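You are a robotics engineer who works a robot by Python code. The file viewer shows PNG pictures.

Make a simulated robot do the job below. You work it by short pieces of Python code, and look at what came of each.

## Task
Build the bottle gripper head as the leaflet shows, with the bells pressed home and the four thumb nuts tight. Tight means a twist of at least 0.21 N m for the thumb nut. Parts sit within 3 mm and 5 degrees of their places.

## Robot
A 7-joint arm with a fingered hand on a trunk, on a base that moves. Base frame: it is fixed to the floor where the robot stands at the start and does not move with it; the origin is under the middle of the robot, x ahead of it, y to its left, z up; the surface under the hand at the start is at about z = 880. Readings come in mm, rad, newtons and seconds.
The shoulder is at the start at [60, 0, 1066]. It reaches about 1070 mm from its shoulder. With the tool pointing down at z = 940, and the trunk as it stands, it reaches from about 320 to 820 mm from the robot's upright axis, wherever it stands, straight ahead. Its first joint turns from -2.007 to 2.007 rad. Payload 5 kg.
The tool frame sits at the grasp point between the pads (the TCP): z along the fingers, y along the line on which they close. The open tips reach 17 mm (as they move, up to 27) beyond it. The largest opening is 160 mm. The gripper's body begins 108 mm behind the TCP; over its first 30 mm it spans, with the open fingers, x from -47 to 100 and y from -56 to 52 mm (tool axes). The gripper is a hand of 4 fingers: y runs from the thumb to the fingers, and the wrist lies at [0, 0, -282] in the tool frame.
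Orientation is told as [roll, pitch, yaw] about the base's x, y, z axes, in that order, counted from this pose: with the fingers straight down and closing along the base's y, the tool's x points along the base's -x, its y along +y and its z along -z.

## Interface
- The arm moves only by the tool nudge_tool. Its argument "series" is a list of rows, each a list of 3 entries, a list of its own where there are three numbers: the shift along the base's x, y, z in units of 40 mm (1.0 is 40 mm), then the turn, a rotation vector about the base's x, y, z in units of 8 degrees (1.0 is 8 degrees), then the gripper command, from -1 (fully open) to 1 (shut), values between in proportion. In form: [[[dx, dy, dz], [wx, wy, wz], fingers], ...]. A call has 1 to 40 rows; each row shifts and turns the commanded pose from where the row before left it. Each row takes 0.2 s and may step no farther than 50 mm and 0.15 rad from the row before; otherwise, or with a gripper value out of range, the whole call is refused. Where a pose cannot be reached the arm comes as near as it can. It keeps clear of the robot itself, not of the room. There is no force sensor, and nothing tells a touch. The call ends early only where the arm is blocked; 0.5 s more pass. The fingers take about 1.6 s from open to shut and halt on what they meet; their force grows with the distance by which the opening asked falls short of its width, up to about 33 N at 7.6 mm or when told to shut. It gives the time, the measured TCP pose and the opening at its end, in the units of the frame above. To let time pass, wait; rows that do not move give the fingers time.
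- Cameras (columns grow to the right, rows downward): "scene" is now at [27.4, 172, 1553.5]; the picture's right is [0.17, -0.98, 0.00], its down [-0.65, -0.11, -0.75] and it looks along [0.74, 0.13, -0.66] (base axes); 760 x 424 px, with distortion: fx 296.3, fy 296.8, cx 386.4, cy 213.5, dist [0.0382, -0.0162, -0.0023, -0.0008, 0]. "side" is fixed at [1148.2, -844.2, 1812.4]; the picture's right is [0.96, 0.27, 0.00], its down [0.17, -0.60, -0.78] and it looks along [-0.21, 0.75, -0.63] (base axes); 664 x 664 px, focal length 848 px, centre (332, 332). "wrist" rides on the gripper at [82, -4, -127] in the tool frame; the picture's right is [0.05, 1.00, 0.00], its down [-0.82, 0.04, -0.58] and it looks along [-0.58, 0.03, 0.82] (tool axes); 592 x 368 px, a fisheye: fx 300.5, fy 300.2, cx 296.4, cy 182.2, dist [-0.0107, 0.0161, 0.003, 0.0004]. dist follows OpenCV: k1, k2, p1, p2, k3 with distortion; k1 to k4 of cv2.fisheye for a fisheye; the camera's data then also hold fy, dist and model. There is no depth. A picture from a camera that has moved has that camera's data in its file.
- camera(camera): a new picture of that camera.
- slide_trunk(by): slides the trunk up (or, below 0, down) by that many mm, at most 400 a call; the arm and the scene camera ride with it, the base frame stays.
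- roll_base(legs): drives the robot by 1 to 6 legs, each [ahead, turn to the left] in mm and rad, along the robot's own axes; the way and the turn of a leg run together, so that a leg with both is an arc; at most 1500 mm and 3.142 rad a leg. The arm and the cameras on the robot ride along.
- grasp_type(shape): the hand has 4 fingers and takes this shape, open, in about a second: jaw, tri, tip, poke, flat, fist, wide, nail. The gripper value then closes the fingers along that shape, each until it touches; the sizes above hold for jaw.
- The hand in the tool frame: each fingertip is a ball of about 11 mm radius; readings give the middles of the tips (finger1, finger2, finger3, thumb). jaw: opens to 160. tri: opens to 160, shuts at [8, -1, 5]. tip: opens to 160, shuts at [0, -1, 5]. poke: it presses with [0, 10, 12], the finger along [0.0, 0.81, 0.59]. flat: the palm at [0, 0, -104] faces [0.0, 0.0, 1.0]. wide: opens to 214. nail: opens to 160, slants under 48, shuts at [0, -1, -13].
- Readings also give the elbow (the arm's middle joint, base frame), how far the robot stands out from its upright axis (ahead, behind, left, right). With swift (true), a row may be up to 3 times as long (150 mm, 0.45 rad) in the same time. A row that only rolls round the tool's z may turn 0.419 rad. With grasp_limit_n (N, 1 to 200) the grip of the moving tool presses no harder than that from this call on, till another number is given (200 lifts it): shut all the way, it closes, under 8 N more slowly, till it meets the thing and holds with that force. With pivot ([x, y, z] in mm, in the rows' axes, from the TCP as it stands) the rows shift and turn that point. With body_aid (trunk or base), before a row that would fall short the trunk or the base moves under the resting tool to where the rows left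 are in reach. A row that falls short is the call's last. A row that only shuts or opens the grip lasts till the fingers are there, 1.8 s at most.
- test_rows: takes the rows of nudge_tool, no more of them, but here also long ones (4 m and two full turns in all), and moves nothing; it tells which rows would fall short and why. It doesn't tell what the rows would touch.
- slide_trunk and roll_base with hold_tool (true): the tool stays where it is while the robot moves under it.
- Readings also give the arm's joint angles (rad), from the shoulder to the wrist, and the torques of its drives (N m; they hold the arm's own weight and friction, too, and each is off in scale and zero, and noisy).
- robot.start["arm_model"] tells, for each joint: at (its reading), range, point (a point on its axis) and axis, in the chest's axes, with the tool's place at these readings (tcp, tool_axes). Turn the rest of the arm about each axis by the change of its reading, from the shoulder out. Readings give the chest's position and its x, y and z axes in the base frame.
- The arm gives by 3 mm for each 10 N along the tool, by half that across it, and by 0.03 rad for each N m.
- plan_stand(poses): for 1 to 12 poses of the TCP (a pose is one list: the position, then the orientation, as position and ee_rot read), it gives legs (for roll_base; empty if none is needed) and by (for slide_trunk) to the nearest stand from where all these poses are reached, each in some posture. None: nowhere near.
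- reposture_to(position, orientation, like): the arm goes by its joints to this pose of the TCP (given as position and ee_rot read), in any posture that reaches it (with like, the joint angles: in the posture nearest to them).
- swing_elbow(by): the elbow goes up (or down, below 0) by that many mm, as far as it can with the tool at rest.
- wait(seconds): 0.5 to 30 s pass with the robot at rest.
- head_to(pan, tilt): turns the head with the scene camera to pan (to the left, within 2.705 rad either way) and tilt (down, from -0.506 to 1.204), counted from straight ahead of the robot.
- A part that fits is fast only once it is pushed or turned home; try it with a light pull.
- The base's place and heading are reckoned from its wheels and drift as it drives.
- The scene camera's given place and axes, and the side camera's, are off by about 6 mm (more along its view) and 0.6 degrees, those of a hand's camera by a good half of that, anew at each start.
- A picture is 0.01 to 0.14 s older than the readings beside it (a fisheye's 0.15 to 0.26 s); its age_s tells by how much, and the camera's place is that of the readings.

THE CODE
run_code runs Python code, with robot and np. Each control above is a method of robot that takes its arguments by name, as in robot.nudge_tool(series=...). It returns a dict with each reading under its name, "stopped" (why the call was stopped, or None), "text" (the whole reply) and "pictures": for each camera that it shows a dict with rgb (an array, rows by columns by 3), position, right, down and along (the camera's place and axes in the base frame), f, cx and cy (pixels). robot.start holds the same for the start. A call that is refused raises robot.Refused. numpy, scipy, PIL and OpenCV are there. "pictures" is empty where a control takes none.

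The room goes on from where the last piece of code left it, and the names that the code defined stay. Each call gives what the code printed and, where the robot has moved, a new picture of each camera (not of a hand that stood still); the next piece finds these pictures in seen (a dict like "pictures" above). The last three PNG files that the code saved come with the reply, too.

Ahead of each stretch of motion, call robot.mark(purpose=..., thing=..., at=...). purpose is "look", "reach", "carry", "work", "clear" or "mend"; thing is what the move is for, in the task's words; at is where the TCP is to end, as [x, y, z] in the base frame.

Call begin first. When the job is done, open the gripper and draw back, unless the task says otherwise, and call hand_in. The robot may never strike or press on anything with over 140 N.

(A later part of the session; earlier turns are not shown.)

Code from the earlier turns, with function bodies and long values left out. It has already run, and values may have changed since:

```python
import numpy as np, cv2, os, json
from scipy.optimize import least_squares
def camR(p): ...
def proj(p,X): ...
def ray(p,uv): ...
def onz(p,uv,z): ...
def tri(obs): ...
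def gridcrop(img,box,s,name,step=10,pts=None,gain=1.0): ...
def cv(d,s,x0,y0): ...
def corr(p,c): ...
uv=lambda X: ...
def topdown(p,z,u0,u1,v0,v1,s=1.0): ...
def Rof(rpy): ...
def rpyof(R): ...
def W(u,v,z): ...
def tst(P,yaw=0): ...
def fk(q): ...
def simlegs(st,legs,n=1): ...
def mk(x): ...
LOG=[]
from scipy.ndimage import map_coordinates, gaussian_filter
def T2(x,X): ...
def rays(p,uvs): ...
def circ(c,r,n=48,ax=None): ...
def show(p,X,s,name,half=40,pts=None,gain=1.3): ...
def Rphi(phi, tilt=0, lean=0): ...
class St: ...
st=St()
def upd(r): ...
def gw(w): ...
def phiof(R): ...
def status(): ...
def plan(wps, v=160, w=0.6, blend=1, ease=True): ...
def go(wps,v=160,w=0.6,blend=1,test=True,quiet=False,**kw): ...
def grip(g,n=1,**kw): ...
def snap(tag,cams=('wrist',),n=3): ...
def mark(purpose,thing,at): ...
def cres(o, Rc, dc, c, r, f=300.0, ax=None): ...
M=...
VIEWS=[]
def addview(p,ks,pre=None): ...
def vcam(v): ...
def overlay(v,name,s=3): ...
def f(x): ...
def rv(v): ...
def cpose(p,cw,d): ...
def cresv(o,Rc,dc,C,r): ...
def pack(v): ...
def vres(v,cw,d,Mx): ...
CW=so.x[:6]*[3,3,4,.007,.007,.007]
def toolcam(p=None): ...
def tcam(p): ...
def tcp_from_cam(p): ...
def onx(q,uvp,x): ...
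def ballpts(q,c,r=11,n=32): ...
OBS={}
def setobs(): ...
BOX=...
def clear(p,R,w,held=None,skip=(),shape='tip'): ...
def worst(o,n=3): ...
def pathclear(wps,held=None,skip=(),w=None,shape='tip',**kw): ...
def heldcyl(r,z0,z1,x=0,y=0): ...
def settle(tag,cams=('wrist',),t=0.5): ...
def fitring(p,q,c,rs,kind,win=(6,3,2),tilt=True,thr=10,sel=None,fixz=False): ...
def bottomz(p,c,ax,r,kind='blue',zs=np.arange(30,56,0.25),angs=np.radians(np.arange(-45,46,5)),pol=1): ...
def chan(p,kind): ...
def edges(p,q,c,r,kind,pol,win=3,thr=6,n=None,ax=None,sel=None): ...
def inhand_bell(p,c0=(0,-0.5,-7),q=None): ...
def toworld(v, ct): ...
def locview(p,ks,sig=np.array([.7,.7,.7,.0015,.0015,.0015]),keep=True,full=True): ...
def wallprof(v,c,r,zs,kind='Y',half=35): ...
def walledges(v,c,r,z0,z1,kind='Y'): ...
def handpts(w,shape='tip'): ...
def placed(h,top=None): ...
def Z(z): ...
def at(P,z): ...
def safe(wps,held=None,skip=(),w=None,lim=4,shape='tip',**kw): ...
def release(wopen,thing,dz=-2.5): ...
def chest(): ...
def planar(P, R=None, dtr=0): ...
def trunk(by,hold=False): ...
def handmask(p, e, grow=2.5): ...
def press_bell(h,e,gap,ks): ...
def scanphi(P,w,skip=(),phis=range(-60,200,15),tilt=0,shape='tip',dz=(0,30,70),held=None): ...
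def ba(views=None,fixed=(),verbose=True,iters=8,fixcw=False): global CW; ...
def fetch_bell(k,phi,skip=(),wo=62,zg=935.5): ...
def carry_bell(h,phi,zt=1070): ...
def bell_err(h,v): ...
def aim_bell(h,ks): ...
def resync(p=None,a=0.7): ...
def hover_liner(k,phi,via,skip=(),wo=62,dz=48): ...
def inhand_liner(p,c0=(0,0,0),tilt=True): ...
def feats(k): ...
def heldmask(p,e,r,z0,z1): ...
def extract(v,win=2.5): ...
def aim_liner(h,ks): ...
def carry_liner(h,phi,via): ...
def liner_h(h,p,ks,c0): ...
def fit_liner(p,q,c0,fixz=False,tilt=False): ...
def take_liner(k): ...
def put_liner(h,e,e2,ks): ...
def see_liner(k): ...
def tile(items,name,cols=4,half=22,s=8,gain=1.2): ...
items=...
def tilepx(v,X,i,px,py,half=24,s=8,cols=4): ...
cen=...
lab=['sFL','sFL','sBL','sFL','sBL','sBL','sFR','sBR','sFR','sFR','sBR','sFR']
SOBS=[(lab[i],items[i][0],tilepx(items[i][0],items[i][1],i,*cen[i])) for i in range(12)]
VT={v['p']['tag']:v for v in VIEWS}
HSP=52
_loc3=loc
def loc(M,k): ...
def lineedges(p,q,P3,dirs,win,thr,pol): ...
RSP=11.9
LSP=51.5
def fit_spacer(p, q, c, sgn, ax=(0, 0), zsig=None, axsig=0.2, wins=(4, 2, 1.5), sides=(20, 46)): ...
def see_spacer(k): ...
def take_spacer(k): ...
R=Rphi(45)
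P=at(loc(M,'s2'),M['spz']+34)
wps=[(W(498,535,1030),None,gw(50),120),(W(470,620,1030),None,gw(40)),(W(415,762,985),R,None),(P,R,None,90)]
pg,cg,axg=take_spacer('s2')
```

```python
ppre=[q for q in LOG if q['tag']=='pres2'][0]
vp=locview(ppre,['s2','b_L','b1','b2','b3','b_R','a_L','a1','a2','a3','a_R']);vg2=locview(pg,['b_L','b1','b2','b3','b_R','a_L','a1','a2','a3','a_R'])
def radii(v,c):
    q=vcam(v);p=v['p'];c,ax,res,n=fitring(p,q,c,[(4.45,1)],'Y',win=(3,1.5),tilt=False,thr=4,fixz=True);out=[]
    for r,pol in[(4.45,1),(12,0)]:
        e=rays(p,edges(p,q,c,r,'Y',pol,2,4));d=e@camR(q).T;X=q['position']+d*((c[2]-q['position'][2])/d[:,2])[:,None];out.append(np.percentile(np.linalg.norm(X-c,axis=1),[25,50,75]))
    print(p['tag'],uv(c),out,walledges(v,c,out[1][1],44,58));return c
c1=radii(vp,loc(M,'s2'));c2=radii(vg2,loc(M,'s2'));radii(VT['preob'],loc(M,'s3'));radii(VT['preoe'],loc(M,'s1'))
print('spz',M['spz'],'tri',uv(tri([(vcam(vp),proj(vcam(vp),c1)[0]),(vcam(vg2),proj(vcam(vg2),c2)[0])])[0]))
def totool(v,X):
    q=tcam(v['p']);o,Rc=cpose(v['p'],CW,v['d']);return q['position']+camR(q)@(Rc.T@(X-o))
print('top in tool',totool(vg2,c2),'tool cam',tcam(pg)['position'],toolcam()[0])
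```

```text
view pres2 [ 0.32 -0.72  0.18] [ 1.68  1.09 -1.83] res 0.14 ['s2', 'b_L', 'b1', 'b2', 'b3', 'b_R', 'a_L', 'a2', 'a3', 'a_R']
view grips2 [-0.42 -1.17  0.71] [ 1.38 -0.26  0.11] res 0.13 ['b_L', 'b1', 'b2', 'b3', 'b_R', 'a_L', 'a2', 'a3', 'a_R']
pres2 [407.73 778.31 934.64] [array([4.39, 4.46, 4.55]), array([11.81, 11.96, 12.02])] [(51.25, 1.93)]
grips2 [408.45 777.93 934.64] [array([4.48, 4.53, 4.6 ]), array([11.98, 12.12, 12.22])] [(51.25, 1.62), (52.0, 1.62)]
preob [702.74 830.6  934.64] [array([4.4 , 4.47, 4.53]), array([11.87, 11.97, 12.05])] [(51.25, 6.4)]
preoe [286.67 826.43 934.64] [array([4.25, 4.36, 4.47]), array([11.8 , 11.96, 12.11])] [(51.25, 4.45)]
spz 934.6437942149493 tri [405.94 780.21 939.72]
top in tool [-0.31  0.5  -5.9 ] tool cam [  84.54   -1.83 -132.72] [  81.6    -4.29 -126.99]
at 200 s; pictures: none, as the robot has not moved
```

```python
def regauge(zt=-2.5):
    global CW
    o,R=toolcam();dz=zt-(R@CW[:3])[2];CW[:3]+=R.T@np.array([0,0,dz])
    for k in ['pz','barz','bellz','linz','spz','nutz']: M[k]-=dz
_ba=ba
def ba(*a,**k):
    _ba(*a,**k);regauge()
ba();print({k:round(M[k],1) for k in ['pz','barz','linz','spz','nutz']},CW)
TABZ=M['spz']-52;print('table',TABZ)
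def refresh():
    setobs();BOX['plate']=(288,587,423,553,880,M['pz']);BOX['table']=(-1000,895,355,960,850,TABZ)
    for h in ['F1','F2','F3','B1','B2','B3']: placed(h,52)
refresh()
RSP=12.05
import types
src=fit_spacer
def fit_spacer(p,q,c,sgn,ax=(0,0),zsig=None,axsig=0.2,wins=(4,2,1.5),sides=(20,46)):
    c=np.array(c,float);ax=np.array(ax,float);o=q['position'];Rc=camR(q);z0=c[2];RB=4.52
    def axis(ax): a=np.array([ax[0],ax[1],1.]);return sgn*a/np.linalg.norm(a)
    for wn in wins:
        a=axis(ax);b=c+a*LSP;vd=(o-b)-a*((o-b)@a);vd/=np.linalg.norm(vd);sd=np.cross(a,vd)
        e1=edges(p,q,c,RSP,'Y',0,wn,4,ax=ax,n=48,sel=lambda X:abs((X-c)@sd)<9.5);e2=edges(p,q,c,RB,'Y',1,min(wn,3),4,ax=ax,n=28)
        e3=edges(p,q,b,RSP,'Y',1,wn,8,ax=ax,n=60,sel=lambda X:(X-b)@vd>3)
        D=np.linalg.norm((o-c)-a*((o-c)@a));sn=RSP/D;ts=np.linspace(*sides,10);e4=[]
        for s in(-1,1):
            n=s*sd*np.sqrt(1-sn*sn)+vd*sn;e4.append(lineedges(p,q,c+ts[:,None]*a+n*RSP,n,wn,8,1))
        e4=np.vstack(e4);R1,R2,R3,R4=[rays(p,e) if len(e) else np.zeros((0,3)) for e in(e1,e2,e3,e4)]
        def f(x):
            a=axis(x[3:]);c=x[:3];d=R4@Rc.T;n=np.cross(d,a);n/=np.linalg.norm(n,axis=1)[:,None]
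            return np.concatenate([cres(o,Rc,R1,c,RSP,ax=x[3:]),cres(o,Rc,R2,c,RB,ax=x[3:]),cres(o,Rc,R3,c+a*LSP,RSP,ax=x[3:]),(np.abs(n@(c-o))-RSP)*300/np.linalg.norm(c+a*33-o),x[3:]/axsig*.3,np.repeat((x[2]-z0)/(zsig or 20)*.1,9)])
        so=least_squares(f,np.r_[c,ax],loss='cauchy',f_scale=max(.35,wn/4),x_scale=[1,1,1,.03,.03]);c=so.x[:3];ax=so.x[3:]
    print('spacer',c if sgn>0 else uv(c),'tilt',np.degrees(ax),'res %.2f'%np.median(np.abs(so.fun[:-11])),[len(e) for e in(e1,e2,e3,e4)])
    return c,ax,np.vstack([e1,e2,e3,e4])
print('by world',totool(vg2,at(c2,M['spz'])));cg,axg,E=fit_spacer(pg,tcam(pg),(0,0,-3),1)
HS=heldcyl(12,-3,50)
def carry_spacer(k,phi,via,c):
    R=Rphi(phi);T=loc(M,k)+Z(HSP+5+c[2])-R@[c[0],c[1],0];mark('carry','spacer',T-Z(84))
    wps=[(st.cp+Z(18),None,None,80)]+via+[(T,R,None,70)]
    safe(wps,HS,skip=['table'],w=22,lim=3);go(wps,v=220)
def aim_spacer(k,ks,c0):
    p=settle('hoverS'+k);p['held']=(14,-3,50);resync(p,.5);v=locview(p,ks);overlay(v,'a.png',2)
    c,ax,E=fit_spacer(p,tcam(p),c0,1,zsig=.7);top=toworld(v,c);bot=toworld(v,c+[HSP*ax[0],HSP*ax[1],HSP])
    T=loc(M,k);e=T-bot;e2=T-top;print('error bottom',uv(e),'top',uv(e2)[:2])
    gridcrop(p['rgb'],(235,70,355,200),7,'c.png',10,np.vstack([E,proj(vcam(v),np.vstack([circ(T,3.2,12),circ(T-Z(22),4,12),circ(T-Z(82),4,12)]))]),1.5);return e,e2
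QS=['QF1','QF2','QF3','QB1','QB2','QB3']
carry_spacer('sFR',53,[(W(420,760,985),None,None),(W(520,610,1078),Rphi(52),None),(W(563,470,1078),Rphi(53),None)],cg)
e,e2=aim_spacer('sFR',QS+['a3','a_R','b_R','b3','na'],cg)
```

```text
CW [ 2.61  1.12 -6.45] [-5.44 -4.69 -0.05] sd [0.25 1.53 2.14] [0.42 0.53 0.63]
L1u=101.9(0.3) L1v=439.2(0.4) L2u=102.1(0.3) L2v=509.0(0.4) L3u=102.2(0.3) L3v=578.8(0.3) R2u=171.9(0.3) R2v=508.7(0.3) R3u=172.2(0.3) R3v=578.5(0.3) aa=-2.5(0.7) au=437.3(0.2) av=622.6(0.2) ba=-2.9(0.8) barz=905.8(2.6) bellz=943.8(2.6) bu=437.6(0.3) bv=702.7(0.2) hlin=52.0(0.3) linz=926.1(2.6) nau=668.8(0.8) nav=462.6(1.1) ncu=124.8(0.4) ncv=667.7(0.4) nutz=901.5(2.6) oau=669.3(0.3) oav=687.7(0.3) obu=623.0(0.3) obv=817.6(0.3) ocu=840.9(0.5) ocv=693.4(0.4) odu=819.8(0.4) odv=796.5(0.4) oeu=151.8(0.4) oev=821.5(0.4) ofu=41.0(0.5) ofv=818.9(0.5) pa=-3.4(0.7) pu=437.0(0.2) pv=487.7(0.2) pz=929.4(2.6) r_bi=20.4(0.0) r_big=17.5(0.0) r_bo=23.4(0.0) r_hole=6.3(0.0) r_li=17.3(0.0) r_lo=22.4(0.0) r_nb=4.1(0.1) r_sb=4.4(0.0) r_small=4.5(0.0) s1u=286.7(0.4) s1v=826.4(0.3) s2u=407.8(0.3) s2v=778.3(0.3) s3u=702.7(0.4) s3v=830.6(0.4) spz=934.8(2.6)
{'pz': np.float64(926.0), 'barz': np.float64(902.4), 'linz': np.float64(922.7), 'spz': np.float64(931.4), 'nutz': np.float64(898.1)} [ 2.61 -0.85 -3.66 -0.01 -0.   -0.  ]
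table 879.4170473529612
by world [-0.31  0.5  -2.67]
spacer [-0.15  0.42 -2.83] tilt [-0.07 -0.56] res 0.13 [28, 28, 25, 20]
clearance [('sFR', 4.8), ('sBR', 20.4), ('barb', 25.8)]
tcp [ 563.92  456.9  1061.8 ] phi 53.1 err [-0.23  2.02 -0.33] rerr(mrad) [3. 6. 2.] w 20.1 q [0.524, -0.147, -0.079, 2.313, -0.321, 1.147, -0.267] stop None
resync [-0.38  1.54 -0.26]
view hoverSsFR [ 0.46 -0.63 -0.51] [ 0.37 -0.25 -0.99] res 0.14 ['QF2', 'QF3', 'QF3', 'QB3', 'QB3', 'a_R']
spacer [-0.41  0.55 -2.64] tilt [-0.23 -0.88] res 0.15 [28, 28, 26, 20]
error bottom [ 1.21 -0.65 -4.55] top [ 0.6  -1.52]
at 203 s; pictures: scene, wrist, side, a.png, c.png
```

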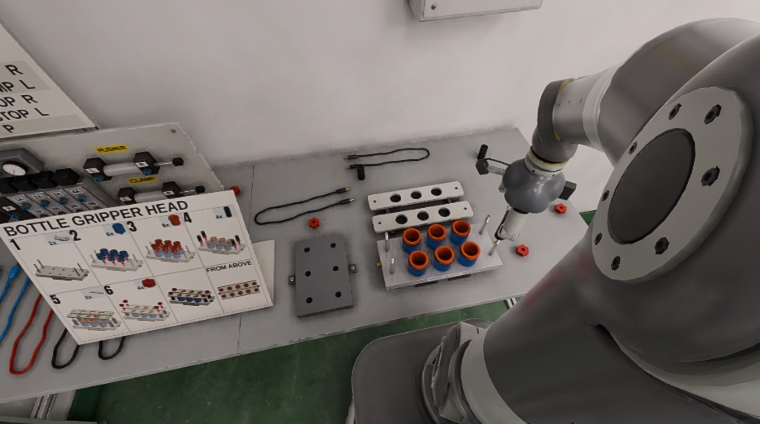

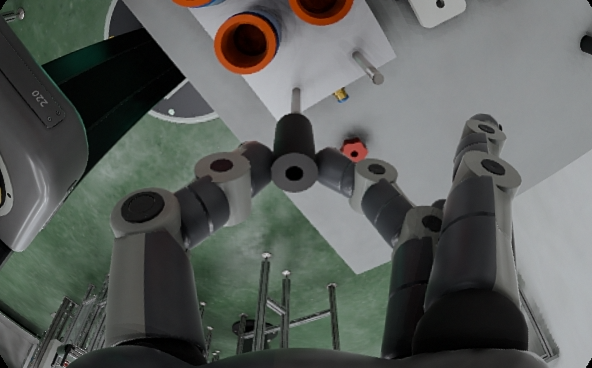

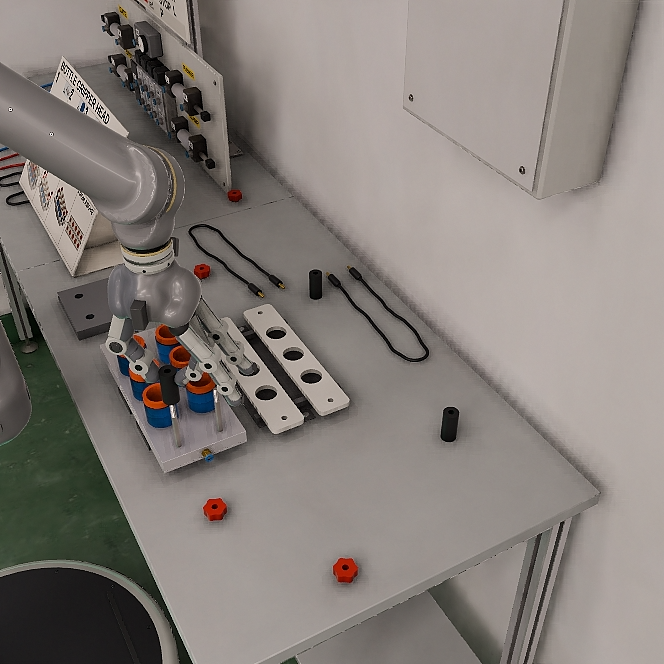

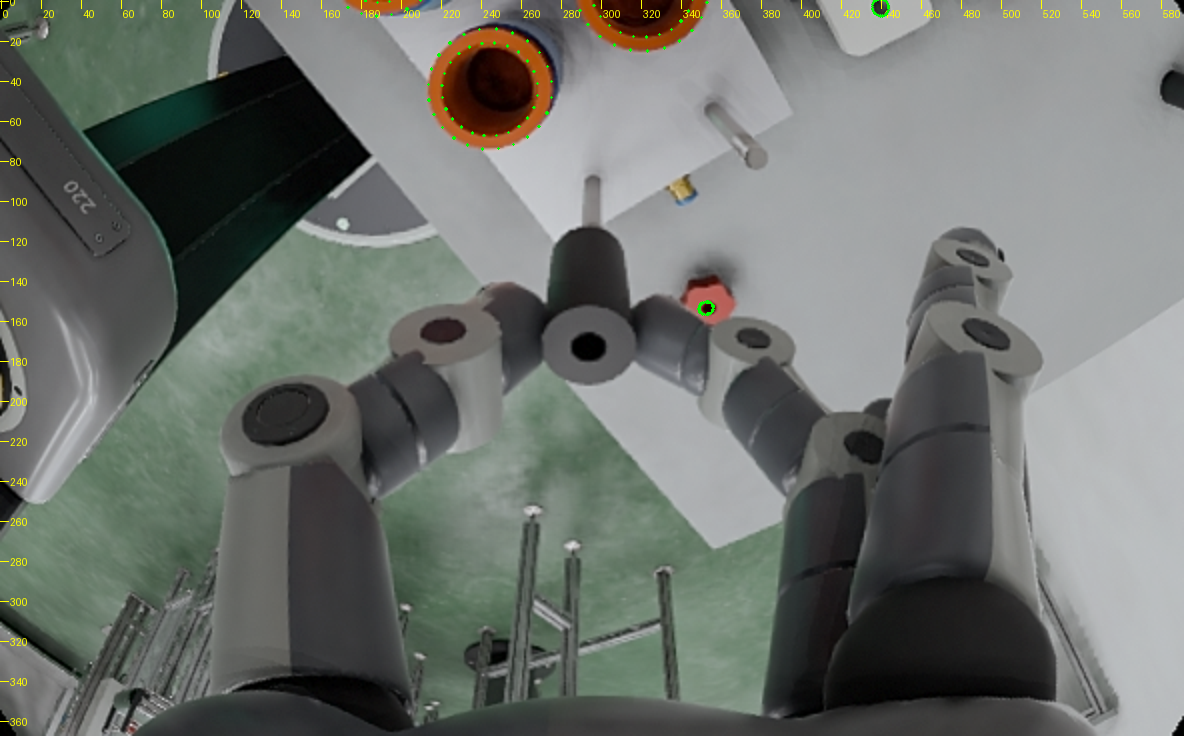

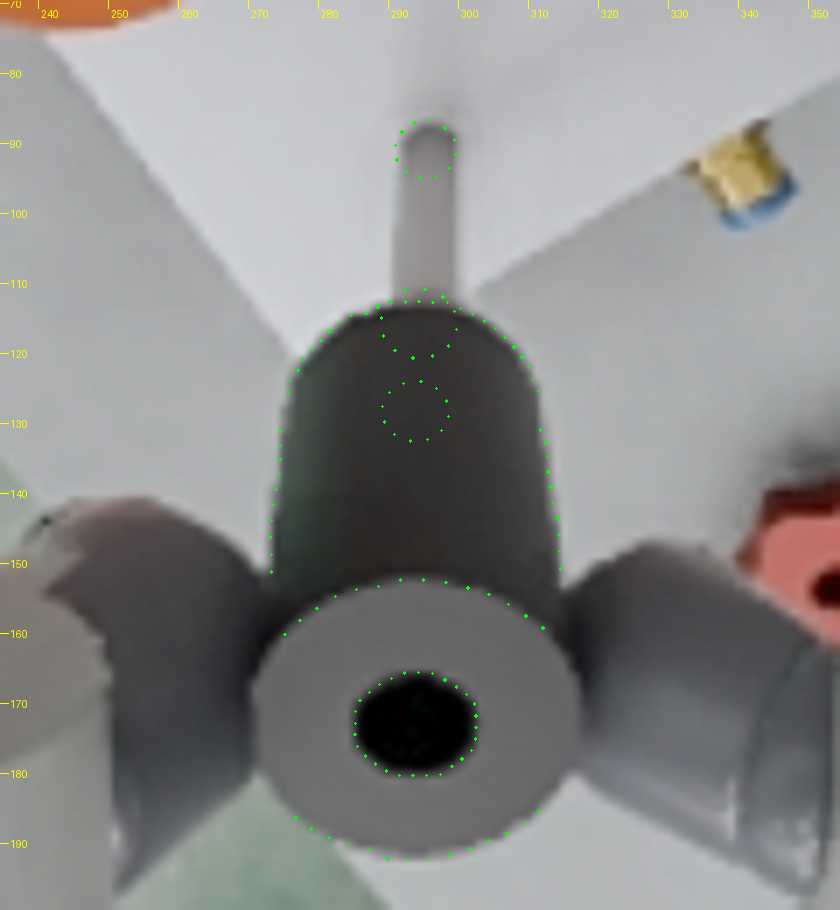

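```python
def feed_spacer(k,e,e2,first=True):
    a=st.cp+[e[0],e[1],0];z0=e[2]
    go([(a+Z(z0+3),None,None,8),(a+Z(z0-6),None,None,15)])
    lag=st.p[2]-st.cp[2]
    p=snap('feed'+k,n=1);c,ax,E=fit_spacer(p,tcam(p),cg,1,zsig=3);print('lag',lag,'slip',c[2]-cg[2])
    return lag+cg[2]-c[2],a+Z(z0)
def seat_spacer(k,a,e,e2,stop=4):
    b=a+[(e2[0]-e[0])*.6,(e2[1]-e[1])*.6,0]
    go([(at(b,a[2]-40),None,None,70),(at(b,a[2]-82+stop),None,None,80)])
    release(36,'spacer',0);s=uv(loc(M,k));OBS['sp'+k]=(s[0],s[1],12,920,M['pz']+52)
    p=settle('relS'+k);v=locview(p,QS+['a1','a2','a3','a_R','a_L','b_R'],keep=False,full=False)
    q=vcam(v);c,ax,res,n=fitring(p,q,at(loc(M,k),M['pz']+52),[(12,0)],'Y',win=(3,1.5),tilt=False,thr=5);print('spacer top over plate %.1f'%(c[2]-M['pz']),'offset',uv(c-loc(M,k))[:2],res,n)
    gridcrop(p['rgb'],(200,70,390,240),6,'c.png',10,proj(q,circ(at(loc(M,k),M['pz']+52),12,24)),1.5)
lag,a=feed_spacer('sFR',e,e2)
assert lag<3.2
seat_spacer('sFR',a,e,e2)
```

```text
tcp [ 565.99  453.42 1051.2 ] phi 53.1 err [ 0.82 -1.58 -0.26] rerr(mrad) [2. 5. 2.] w 20.1 q [0.525, -0.131, -0.084, 2.328, -0.309, 1.11, -0.262] stop None
spacer [-0.47  0.56 -2.52] tilt [-0.25 -0.88] res 0.13 [28, 28, 26, 20]
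lag -0.25649074917077996 slip 0.31392524076686623
tcp [564.31 452.95 979.3 ] phi 53.1 err [-0.5  -1.53 -0.16] rerr(mrad) [1. 6. 2.] w 19.5 q [0.52, 0.003, -0.091, 2.417, -0.216, 0.846, -0.195] stop None
open 34.8
view relSsFR [ 0.46  0.02 -0.68] [-1.42 -1.48 -0.08] res 0.19 ['QF2', 'QF3', 'QF3', 'QB3', 'QB3', 'a_R']
spacer top over plate 51.3 offset [ 0.45 -0.08] 0.10070538492708536 58
at 208 s; pictures: scene, wrist, side, c.png
```

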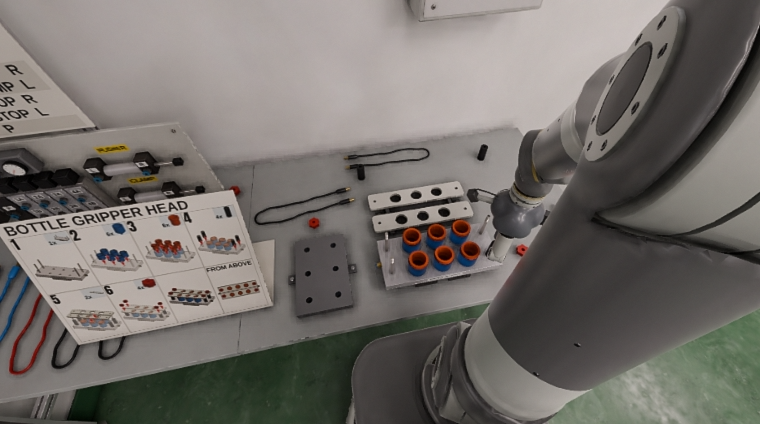

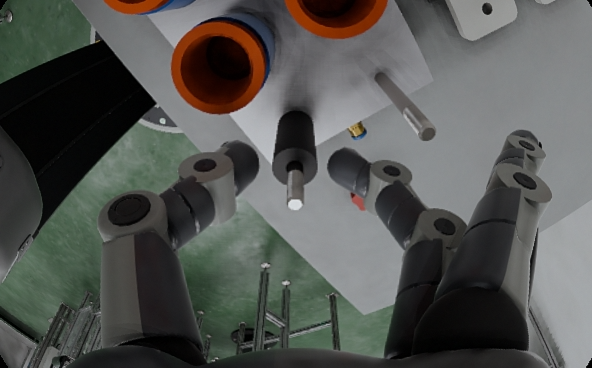

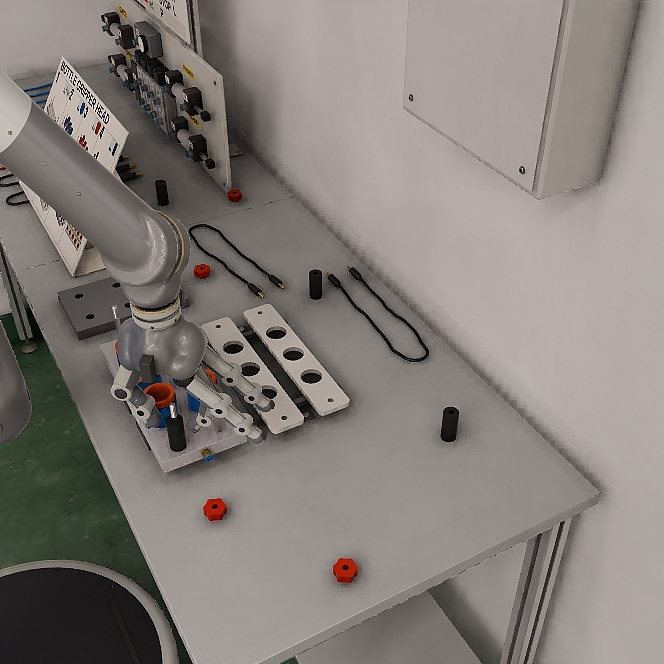

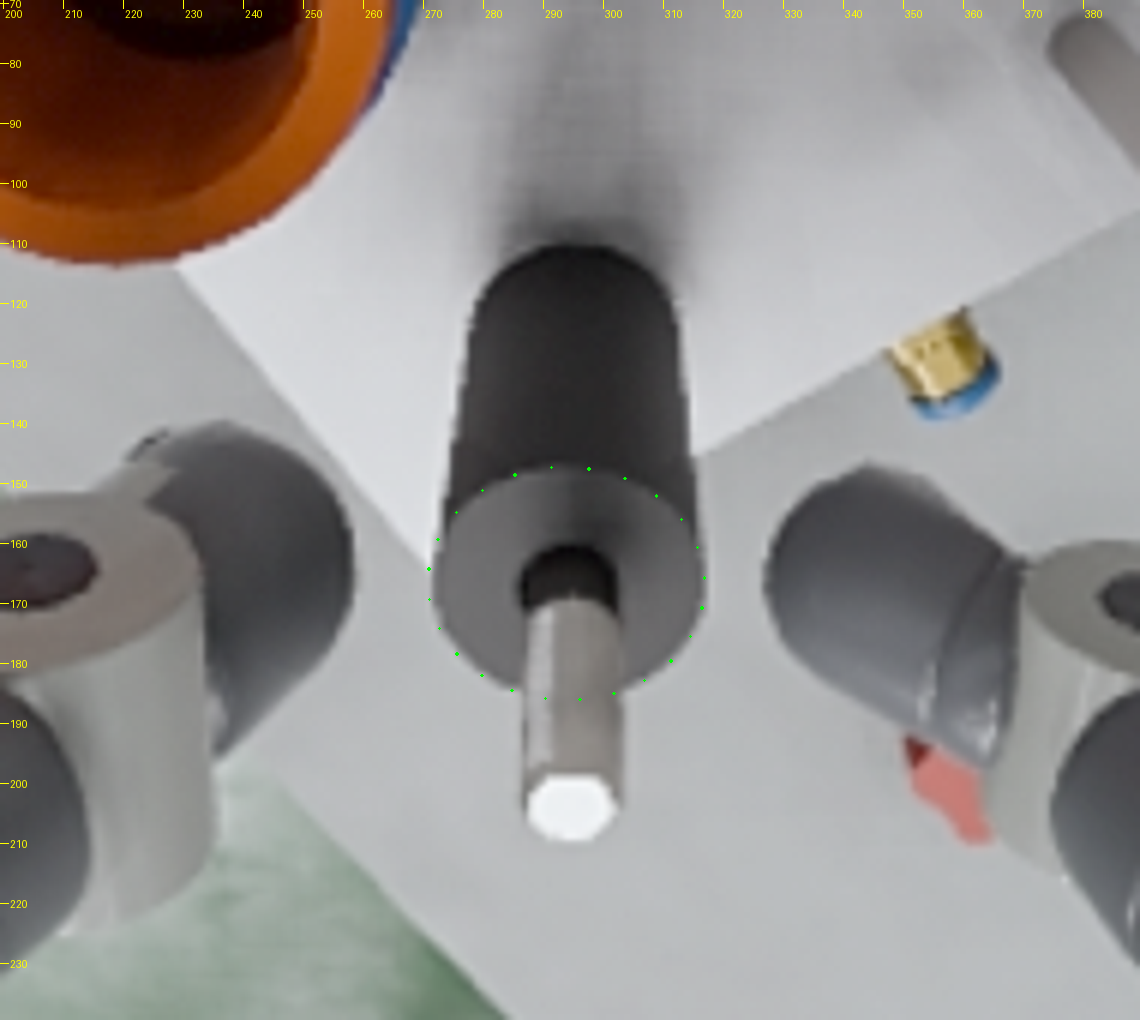

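```python
R=Rphi(53);P=at(loc(M,'s3'),M['spz']+28);mark('reach','spacer',P-Z(32))
wps=[(at(st.cp,1030),None,None,120),(W(590,520,1045),None,gw(40)),(W(660,700,1010),R,None),(W(696,805,965),R,None),(P,R,None,80)]
safe(wps,skip=['s3','spsFR','sFR']);go(wps,v=220)
see_spacer('s3')
def take_spacer(k):
    P=at(loc(M,k),M['spz']-3.5)+st.cR@[0,0.5,0]
    go([(at(P,P[2]+22),None,gw(38),100),(P,None,None,70)],quiet=True)
    r=grip(gw(12),grasp_limit_n=14);del OBS[k];assert 17<r['grip_width']<25
    p=settle('grip'+k);zt=tcp_from_cam(p)[0][2]-M['spz'];print('top by world',zt)
    c,ax,E=fit_spacer(p,tcam(p),(0,0,zt),1,zsig=1.5);return p,c,ax
pg,cg,axg=take_spacer('s3')
carry_spacer('sBR',53,[(W(692,795,962),None,None),(W(610,620,1072),None,None),(W(567,532,1078),None,None)],cg)
e,e2=aim_spacer('sBR',QS+['a3','a_R','b_R','b3','na'],cg)
```

```text
clearance [('bellF3', 17.9), ('cabinet', 18.1), ('sBR', 19.0)]
tcp [702.71 830.49 958.9 ] phi 53.1 err [-0.02 -0.1  -0.52] rerr(mrad) [-4.  7.  1.] w 39.7 q [0.454, 0.963, -0.03, 0.939, -0.398, 1.478, -0.265] stop None
resync [-0.6   0.84 -0.8 ]
model [702.73 830.59 931.42]
spacer [702.12 832.31 931.32] tilt [-0.02  0.29] res 0.16 [26, 28, 25, 20]
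tcp [701.25 832.15 926.2 ] phi 53.1 err [-1.16 -0.55 -1.72] rerr(mrad) [-2.  6.  1.] w 21.5 q [0.454, 0.998, -0.024, 0.956, -0.374, 1.408, -0.237] stop None
tips [[30.8, 112.8, -4.6], [0.4, 19.3, 5.6], [-30.1, 112.5, -5.5], [0.3, -22.1, 3.3]]
top by world -3.839717210816957
spacer [-2.23  0.   -4.6 ] tilt [ 0.07 -1.56] res 0.14 [28, 28, 26, 17]
clearance [('sBR', 2.6), ('wall', 30.0), ('cabinet', 31.7)]
Traceback (most recent call last):
  File "code59", line 13, in <module>
    carry_spacer('sBR',53,[(W(692,795,962),None,None),(W(610,620,1072),None,None),(W(567,532,1078),None,None)],cg)
    ~~~~~~~~~~~~^^^^^^^^^^^^^^^^^^^^^^^^^^^^^^^^^^^^^^^^^^^^^^^^^^^^^^^^^^^^^^^^^^^^^^^^^^^^^^^^^^^^^^^^^^^^^^^^^^
  File "code57", line 40, in carry_spacer
    safe(wps,HS,skip=['table'],w=22,lim=3);go(wps,v=220)
    ~~~~^^^^^^^^^^^^^^^^^^^^^^^^^^^^^^^^^^
  File "code29", line 18, in safe
    if o[0][1]<lim: raise RuntimeError('too close')
                    ^^^^^^^^^^^^^^^^^^^^^^^^^^^^^^^
RuntimeError: too close
at 215 s; pictures: scene, wrist, side, b.png
```

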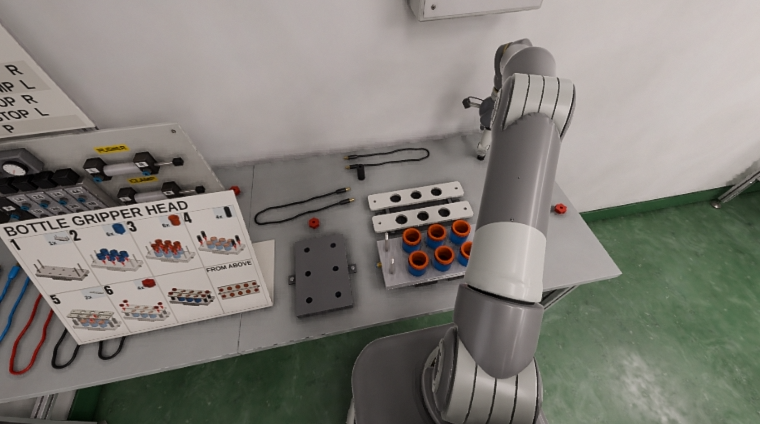

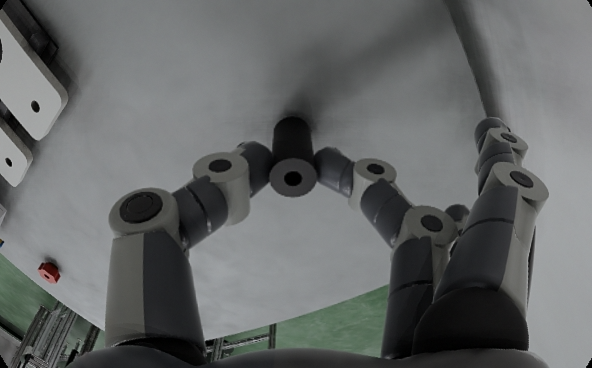

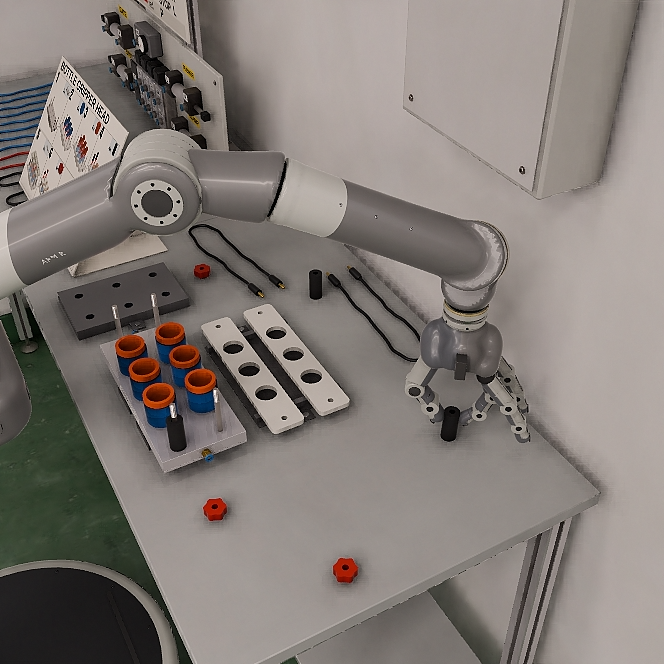

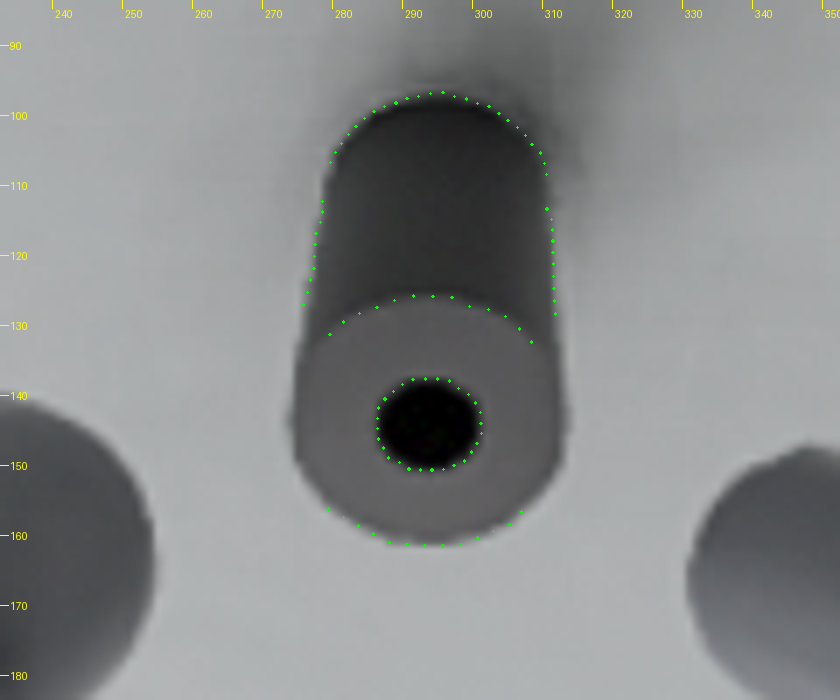

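```python
def upright(R,ax):
    a=R@np.array([ax[0],ax[1],1.]);a/=np.linalg.norm(a);return rv(np.cross(a,[0,0,-1.]))@R
def carry_spacer(k,phi,via,c,ax):
    R=upright(Rphi(phi),ax);T=loc(M,k)+Z(HSP+5.5)-R@c;mark('carry','spacer',T-Z(84))
    wps=[(st.cp+Z(18),None,None,80)]+via+[(T,R,None,70)]
    safe(wps,heldcyl(12,c[2],c[2]+52,c[0],c[1]),skip=['table'],w=22,lim=3);go(wps,v=220)
carry_spacer('sBR',53,[(W(692,795,962),None,None),(W(610,620,1072),None,None),(W(567,532,1078),None,None)],cg,axg)
e,e2=aim_spacer('sBR',QS+['a3','a_R','b_R','b3','na'],cg)
```

```text
clearance [('sBR', 5.6), ('wall', 30.0), ('cabinet', 31.7)]
tcp [ 564.52  518.03 1060.4 ] phi 53.1 err [ 1.48 -2.48 -0.47] rerr(mrad) [-4.  8.  1.] w 20.6 q [0.489, -0.026, -0.021, 2.194, -0.304, 1.119, -0.173] stop None
resync [ 1.65 -2.4  -0.75]
view hoverSsBR [ 0.21 -0.27 -1.08] [ 1.14  0.17 -1.11] res 0.29 ['QF2', 'QF2', 'QF3', 'QF3', 'QB3', 'QB3', 'a_R']
spacer [-2.35  0.04 -4.59] tilt [-0.08 -1.79] res 0.13 [28, 28, 25, 17]
error bottom [-0.69  2.24 -5.2 ] top [-1.13  1.7 ]
at 218 s; pictures: scene, wrist, side, a.png, c.png
```

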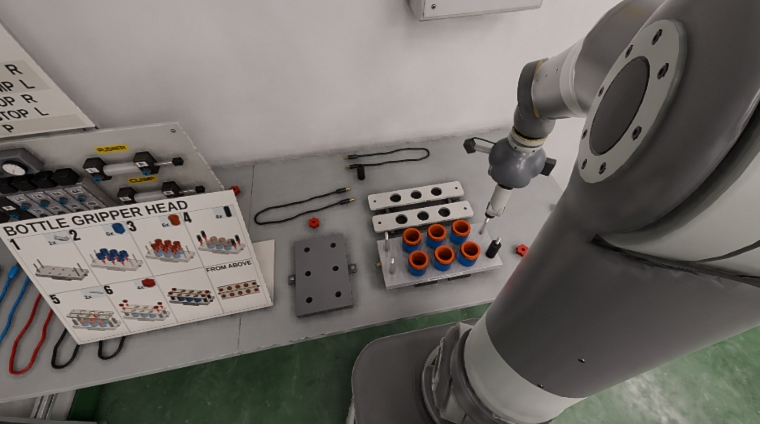

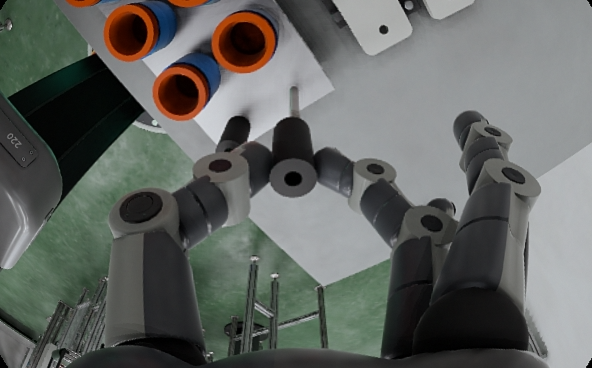

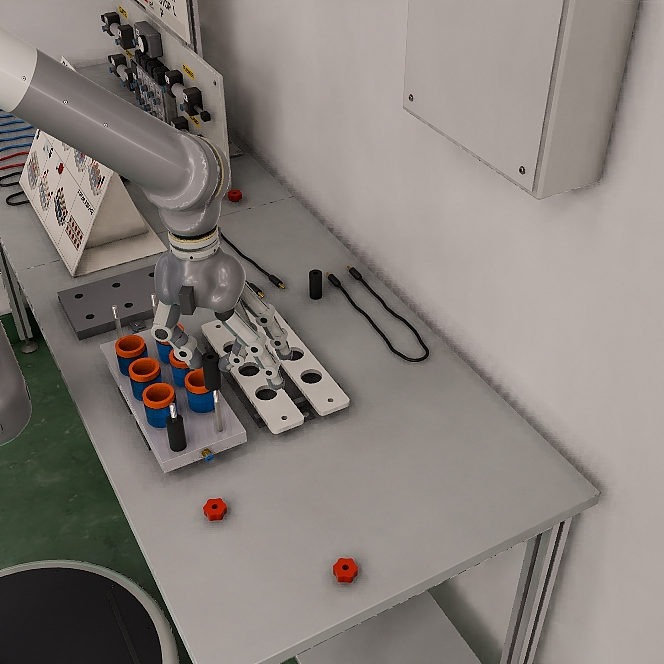

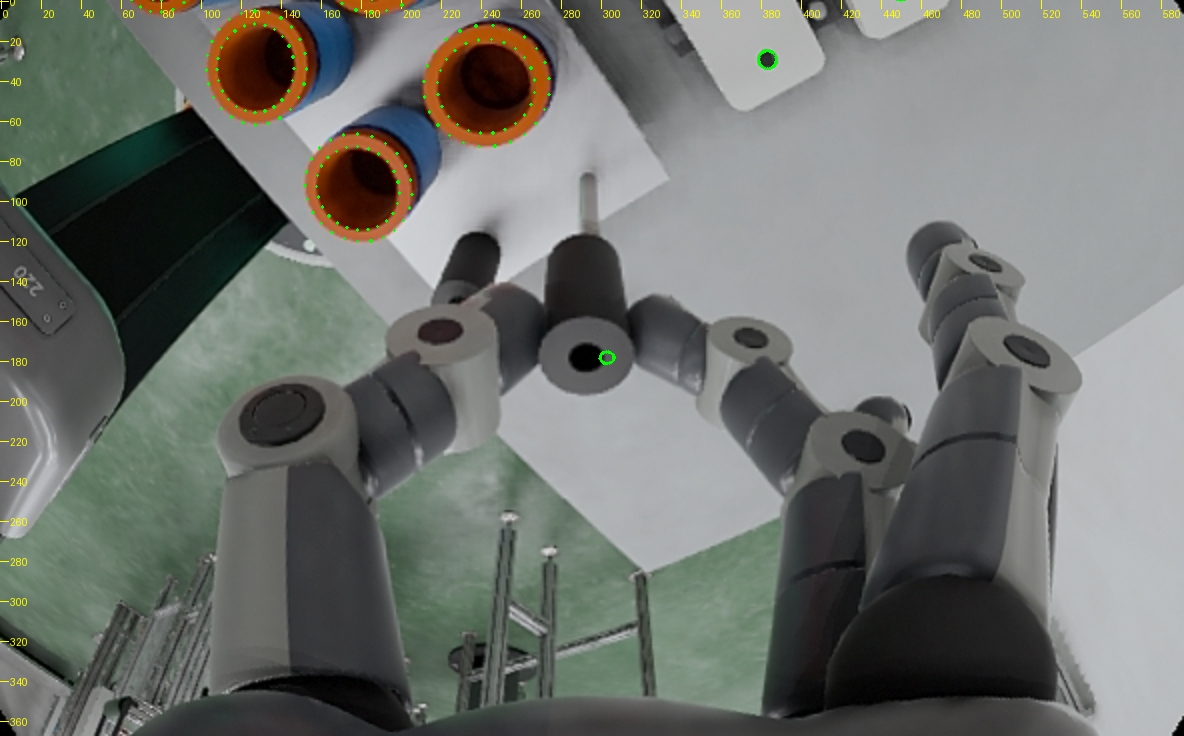

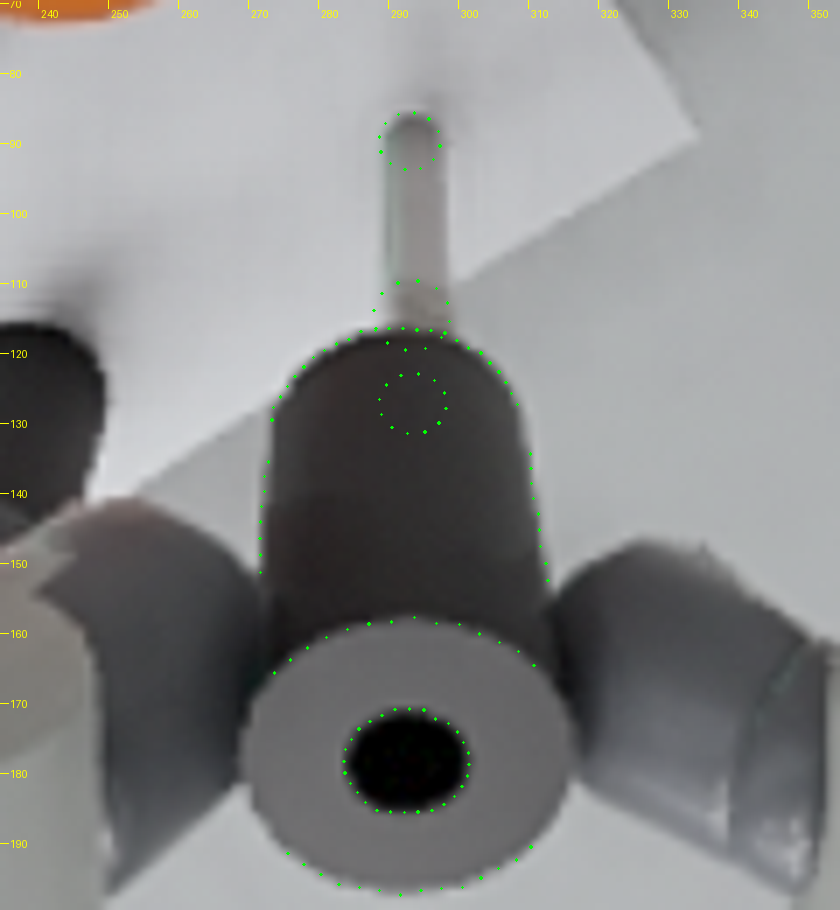

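```python
def stud_shift(v,k,z0=25,z1=70):
    # sideways offset (mm, world vector) of the stud's outline from the model, below the held part
    q=vcam(v);T=loc(M,k);vd=q['position']-T;vd[2]=0;vd/=np.linalg.norm(vd);sd=np.cross([0,0,1.],vd);P=T-np.linspace(z0,z1,16)[:,None]*[0,0,1.];off=[]
    for s in(-1,1):
        E=lineedges(v['p'],q,P+s*sd*3.9,s*sd,2.5,4,0)
        if len(E)<5: return np.zeros(3)
        d=rays(v['p'],E)@camR(q).T;t=((T-q['position'])@vd)/(d@vd);off.append(np.median((q['position']+d*t[:,None]-T)@sd))
    print('stud edges',np.round(off,2));return sd*np.mean(off) if 6.5<off[1]-off[0]<9 else np.zeros(3)
sh=stud_shift(VIEWS[-1],'sBR',30,72);e=e+sh;e2=e2+sh
ksR=QS+['a3','a_R','b_R','b3']
def close_in(k,e,ks):
    if np.hypot(e[0],e[1])<1.3: return None
    go([(st.cp+[e[0],e[1],e[2]+3],None,None,12)],quiet=True)
    e,e2=aim_spacer(k,ks,cg);sh=stud_shift(VIEWS[-1],k,32,72);return e+sh,e2+sh
e,e2=close_in('sBR',e,ksR) or (e,e2)
lag,a=feed_spacer('sBR',e,e2)
assert lag<3.2
seat_spacer('sBR',a,e,e2)
```

```text
stud edges [-4.24  3.2 ]
resync [0.04 0.31 0.2 ]
view hoverSsBR [ 0.24 -0.48 -0.82] [ 0.73 -2.62  0.42] res 0.32 ['QF1', 'QF1', 'QF2', 'QF2', 'QF3', 'QF3', 'QB2', 'QB3', 'QB3', 'a_R']
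spacer [-2.28  0.04 -4.63] tilt [-0.07 -1.83] res 0.14 [28, 28, 25, 17]
error bottom [ 0.29 -1.92 -3.41] top [ 0.12 -2.33]
stud edges [-4.27  3.22]
tcp [ 563.51  521.05 1047.7 ] phi 53.1 err [-0.56  0.4  -1.28] rerr(mrad) [-2.  1.  1.] w 20.6 q [0.485, -0.007, -0.019, 2.206, -0.297, 1.077, -0.148] stop None
spacer [-2.18  0.01 -4.77] tilt [-0.23 -1.79] res 0.13 [28, 28, 25, 17]
lag -1.2780728947302578 slip -0.17779186427030158
tcp [562.96 520.61 975.1 ] phi 53.1 err [-1.01  0.2  -1.88] rerr(mrad) [-2.  1.  1.] w 20.6 q [0.482, 0.115, -0.024, 2.286, -0.222, 0.834, -0.08] stop None
open 36.0
view relSsBR [ 0.92 -0.25 -1.25] [ 0.96 -3.6  -1.14] res 0.36 ['QF1', 'QF2', 'QF2', 'QF3', 'QF3', 'QB2', 'QB2', 'QB3', 'QB3', 'a_R']
spacer top over plate 51.3 offset [-0.29  0.48] 0.1404104936437037 56
at 225 s; pictures: scene, wrist, side, a.png, c.png
```

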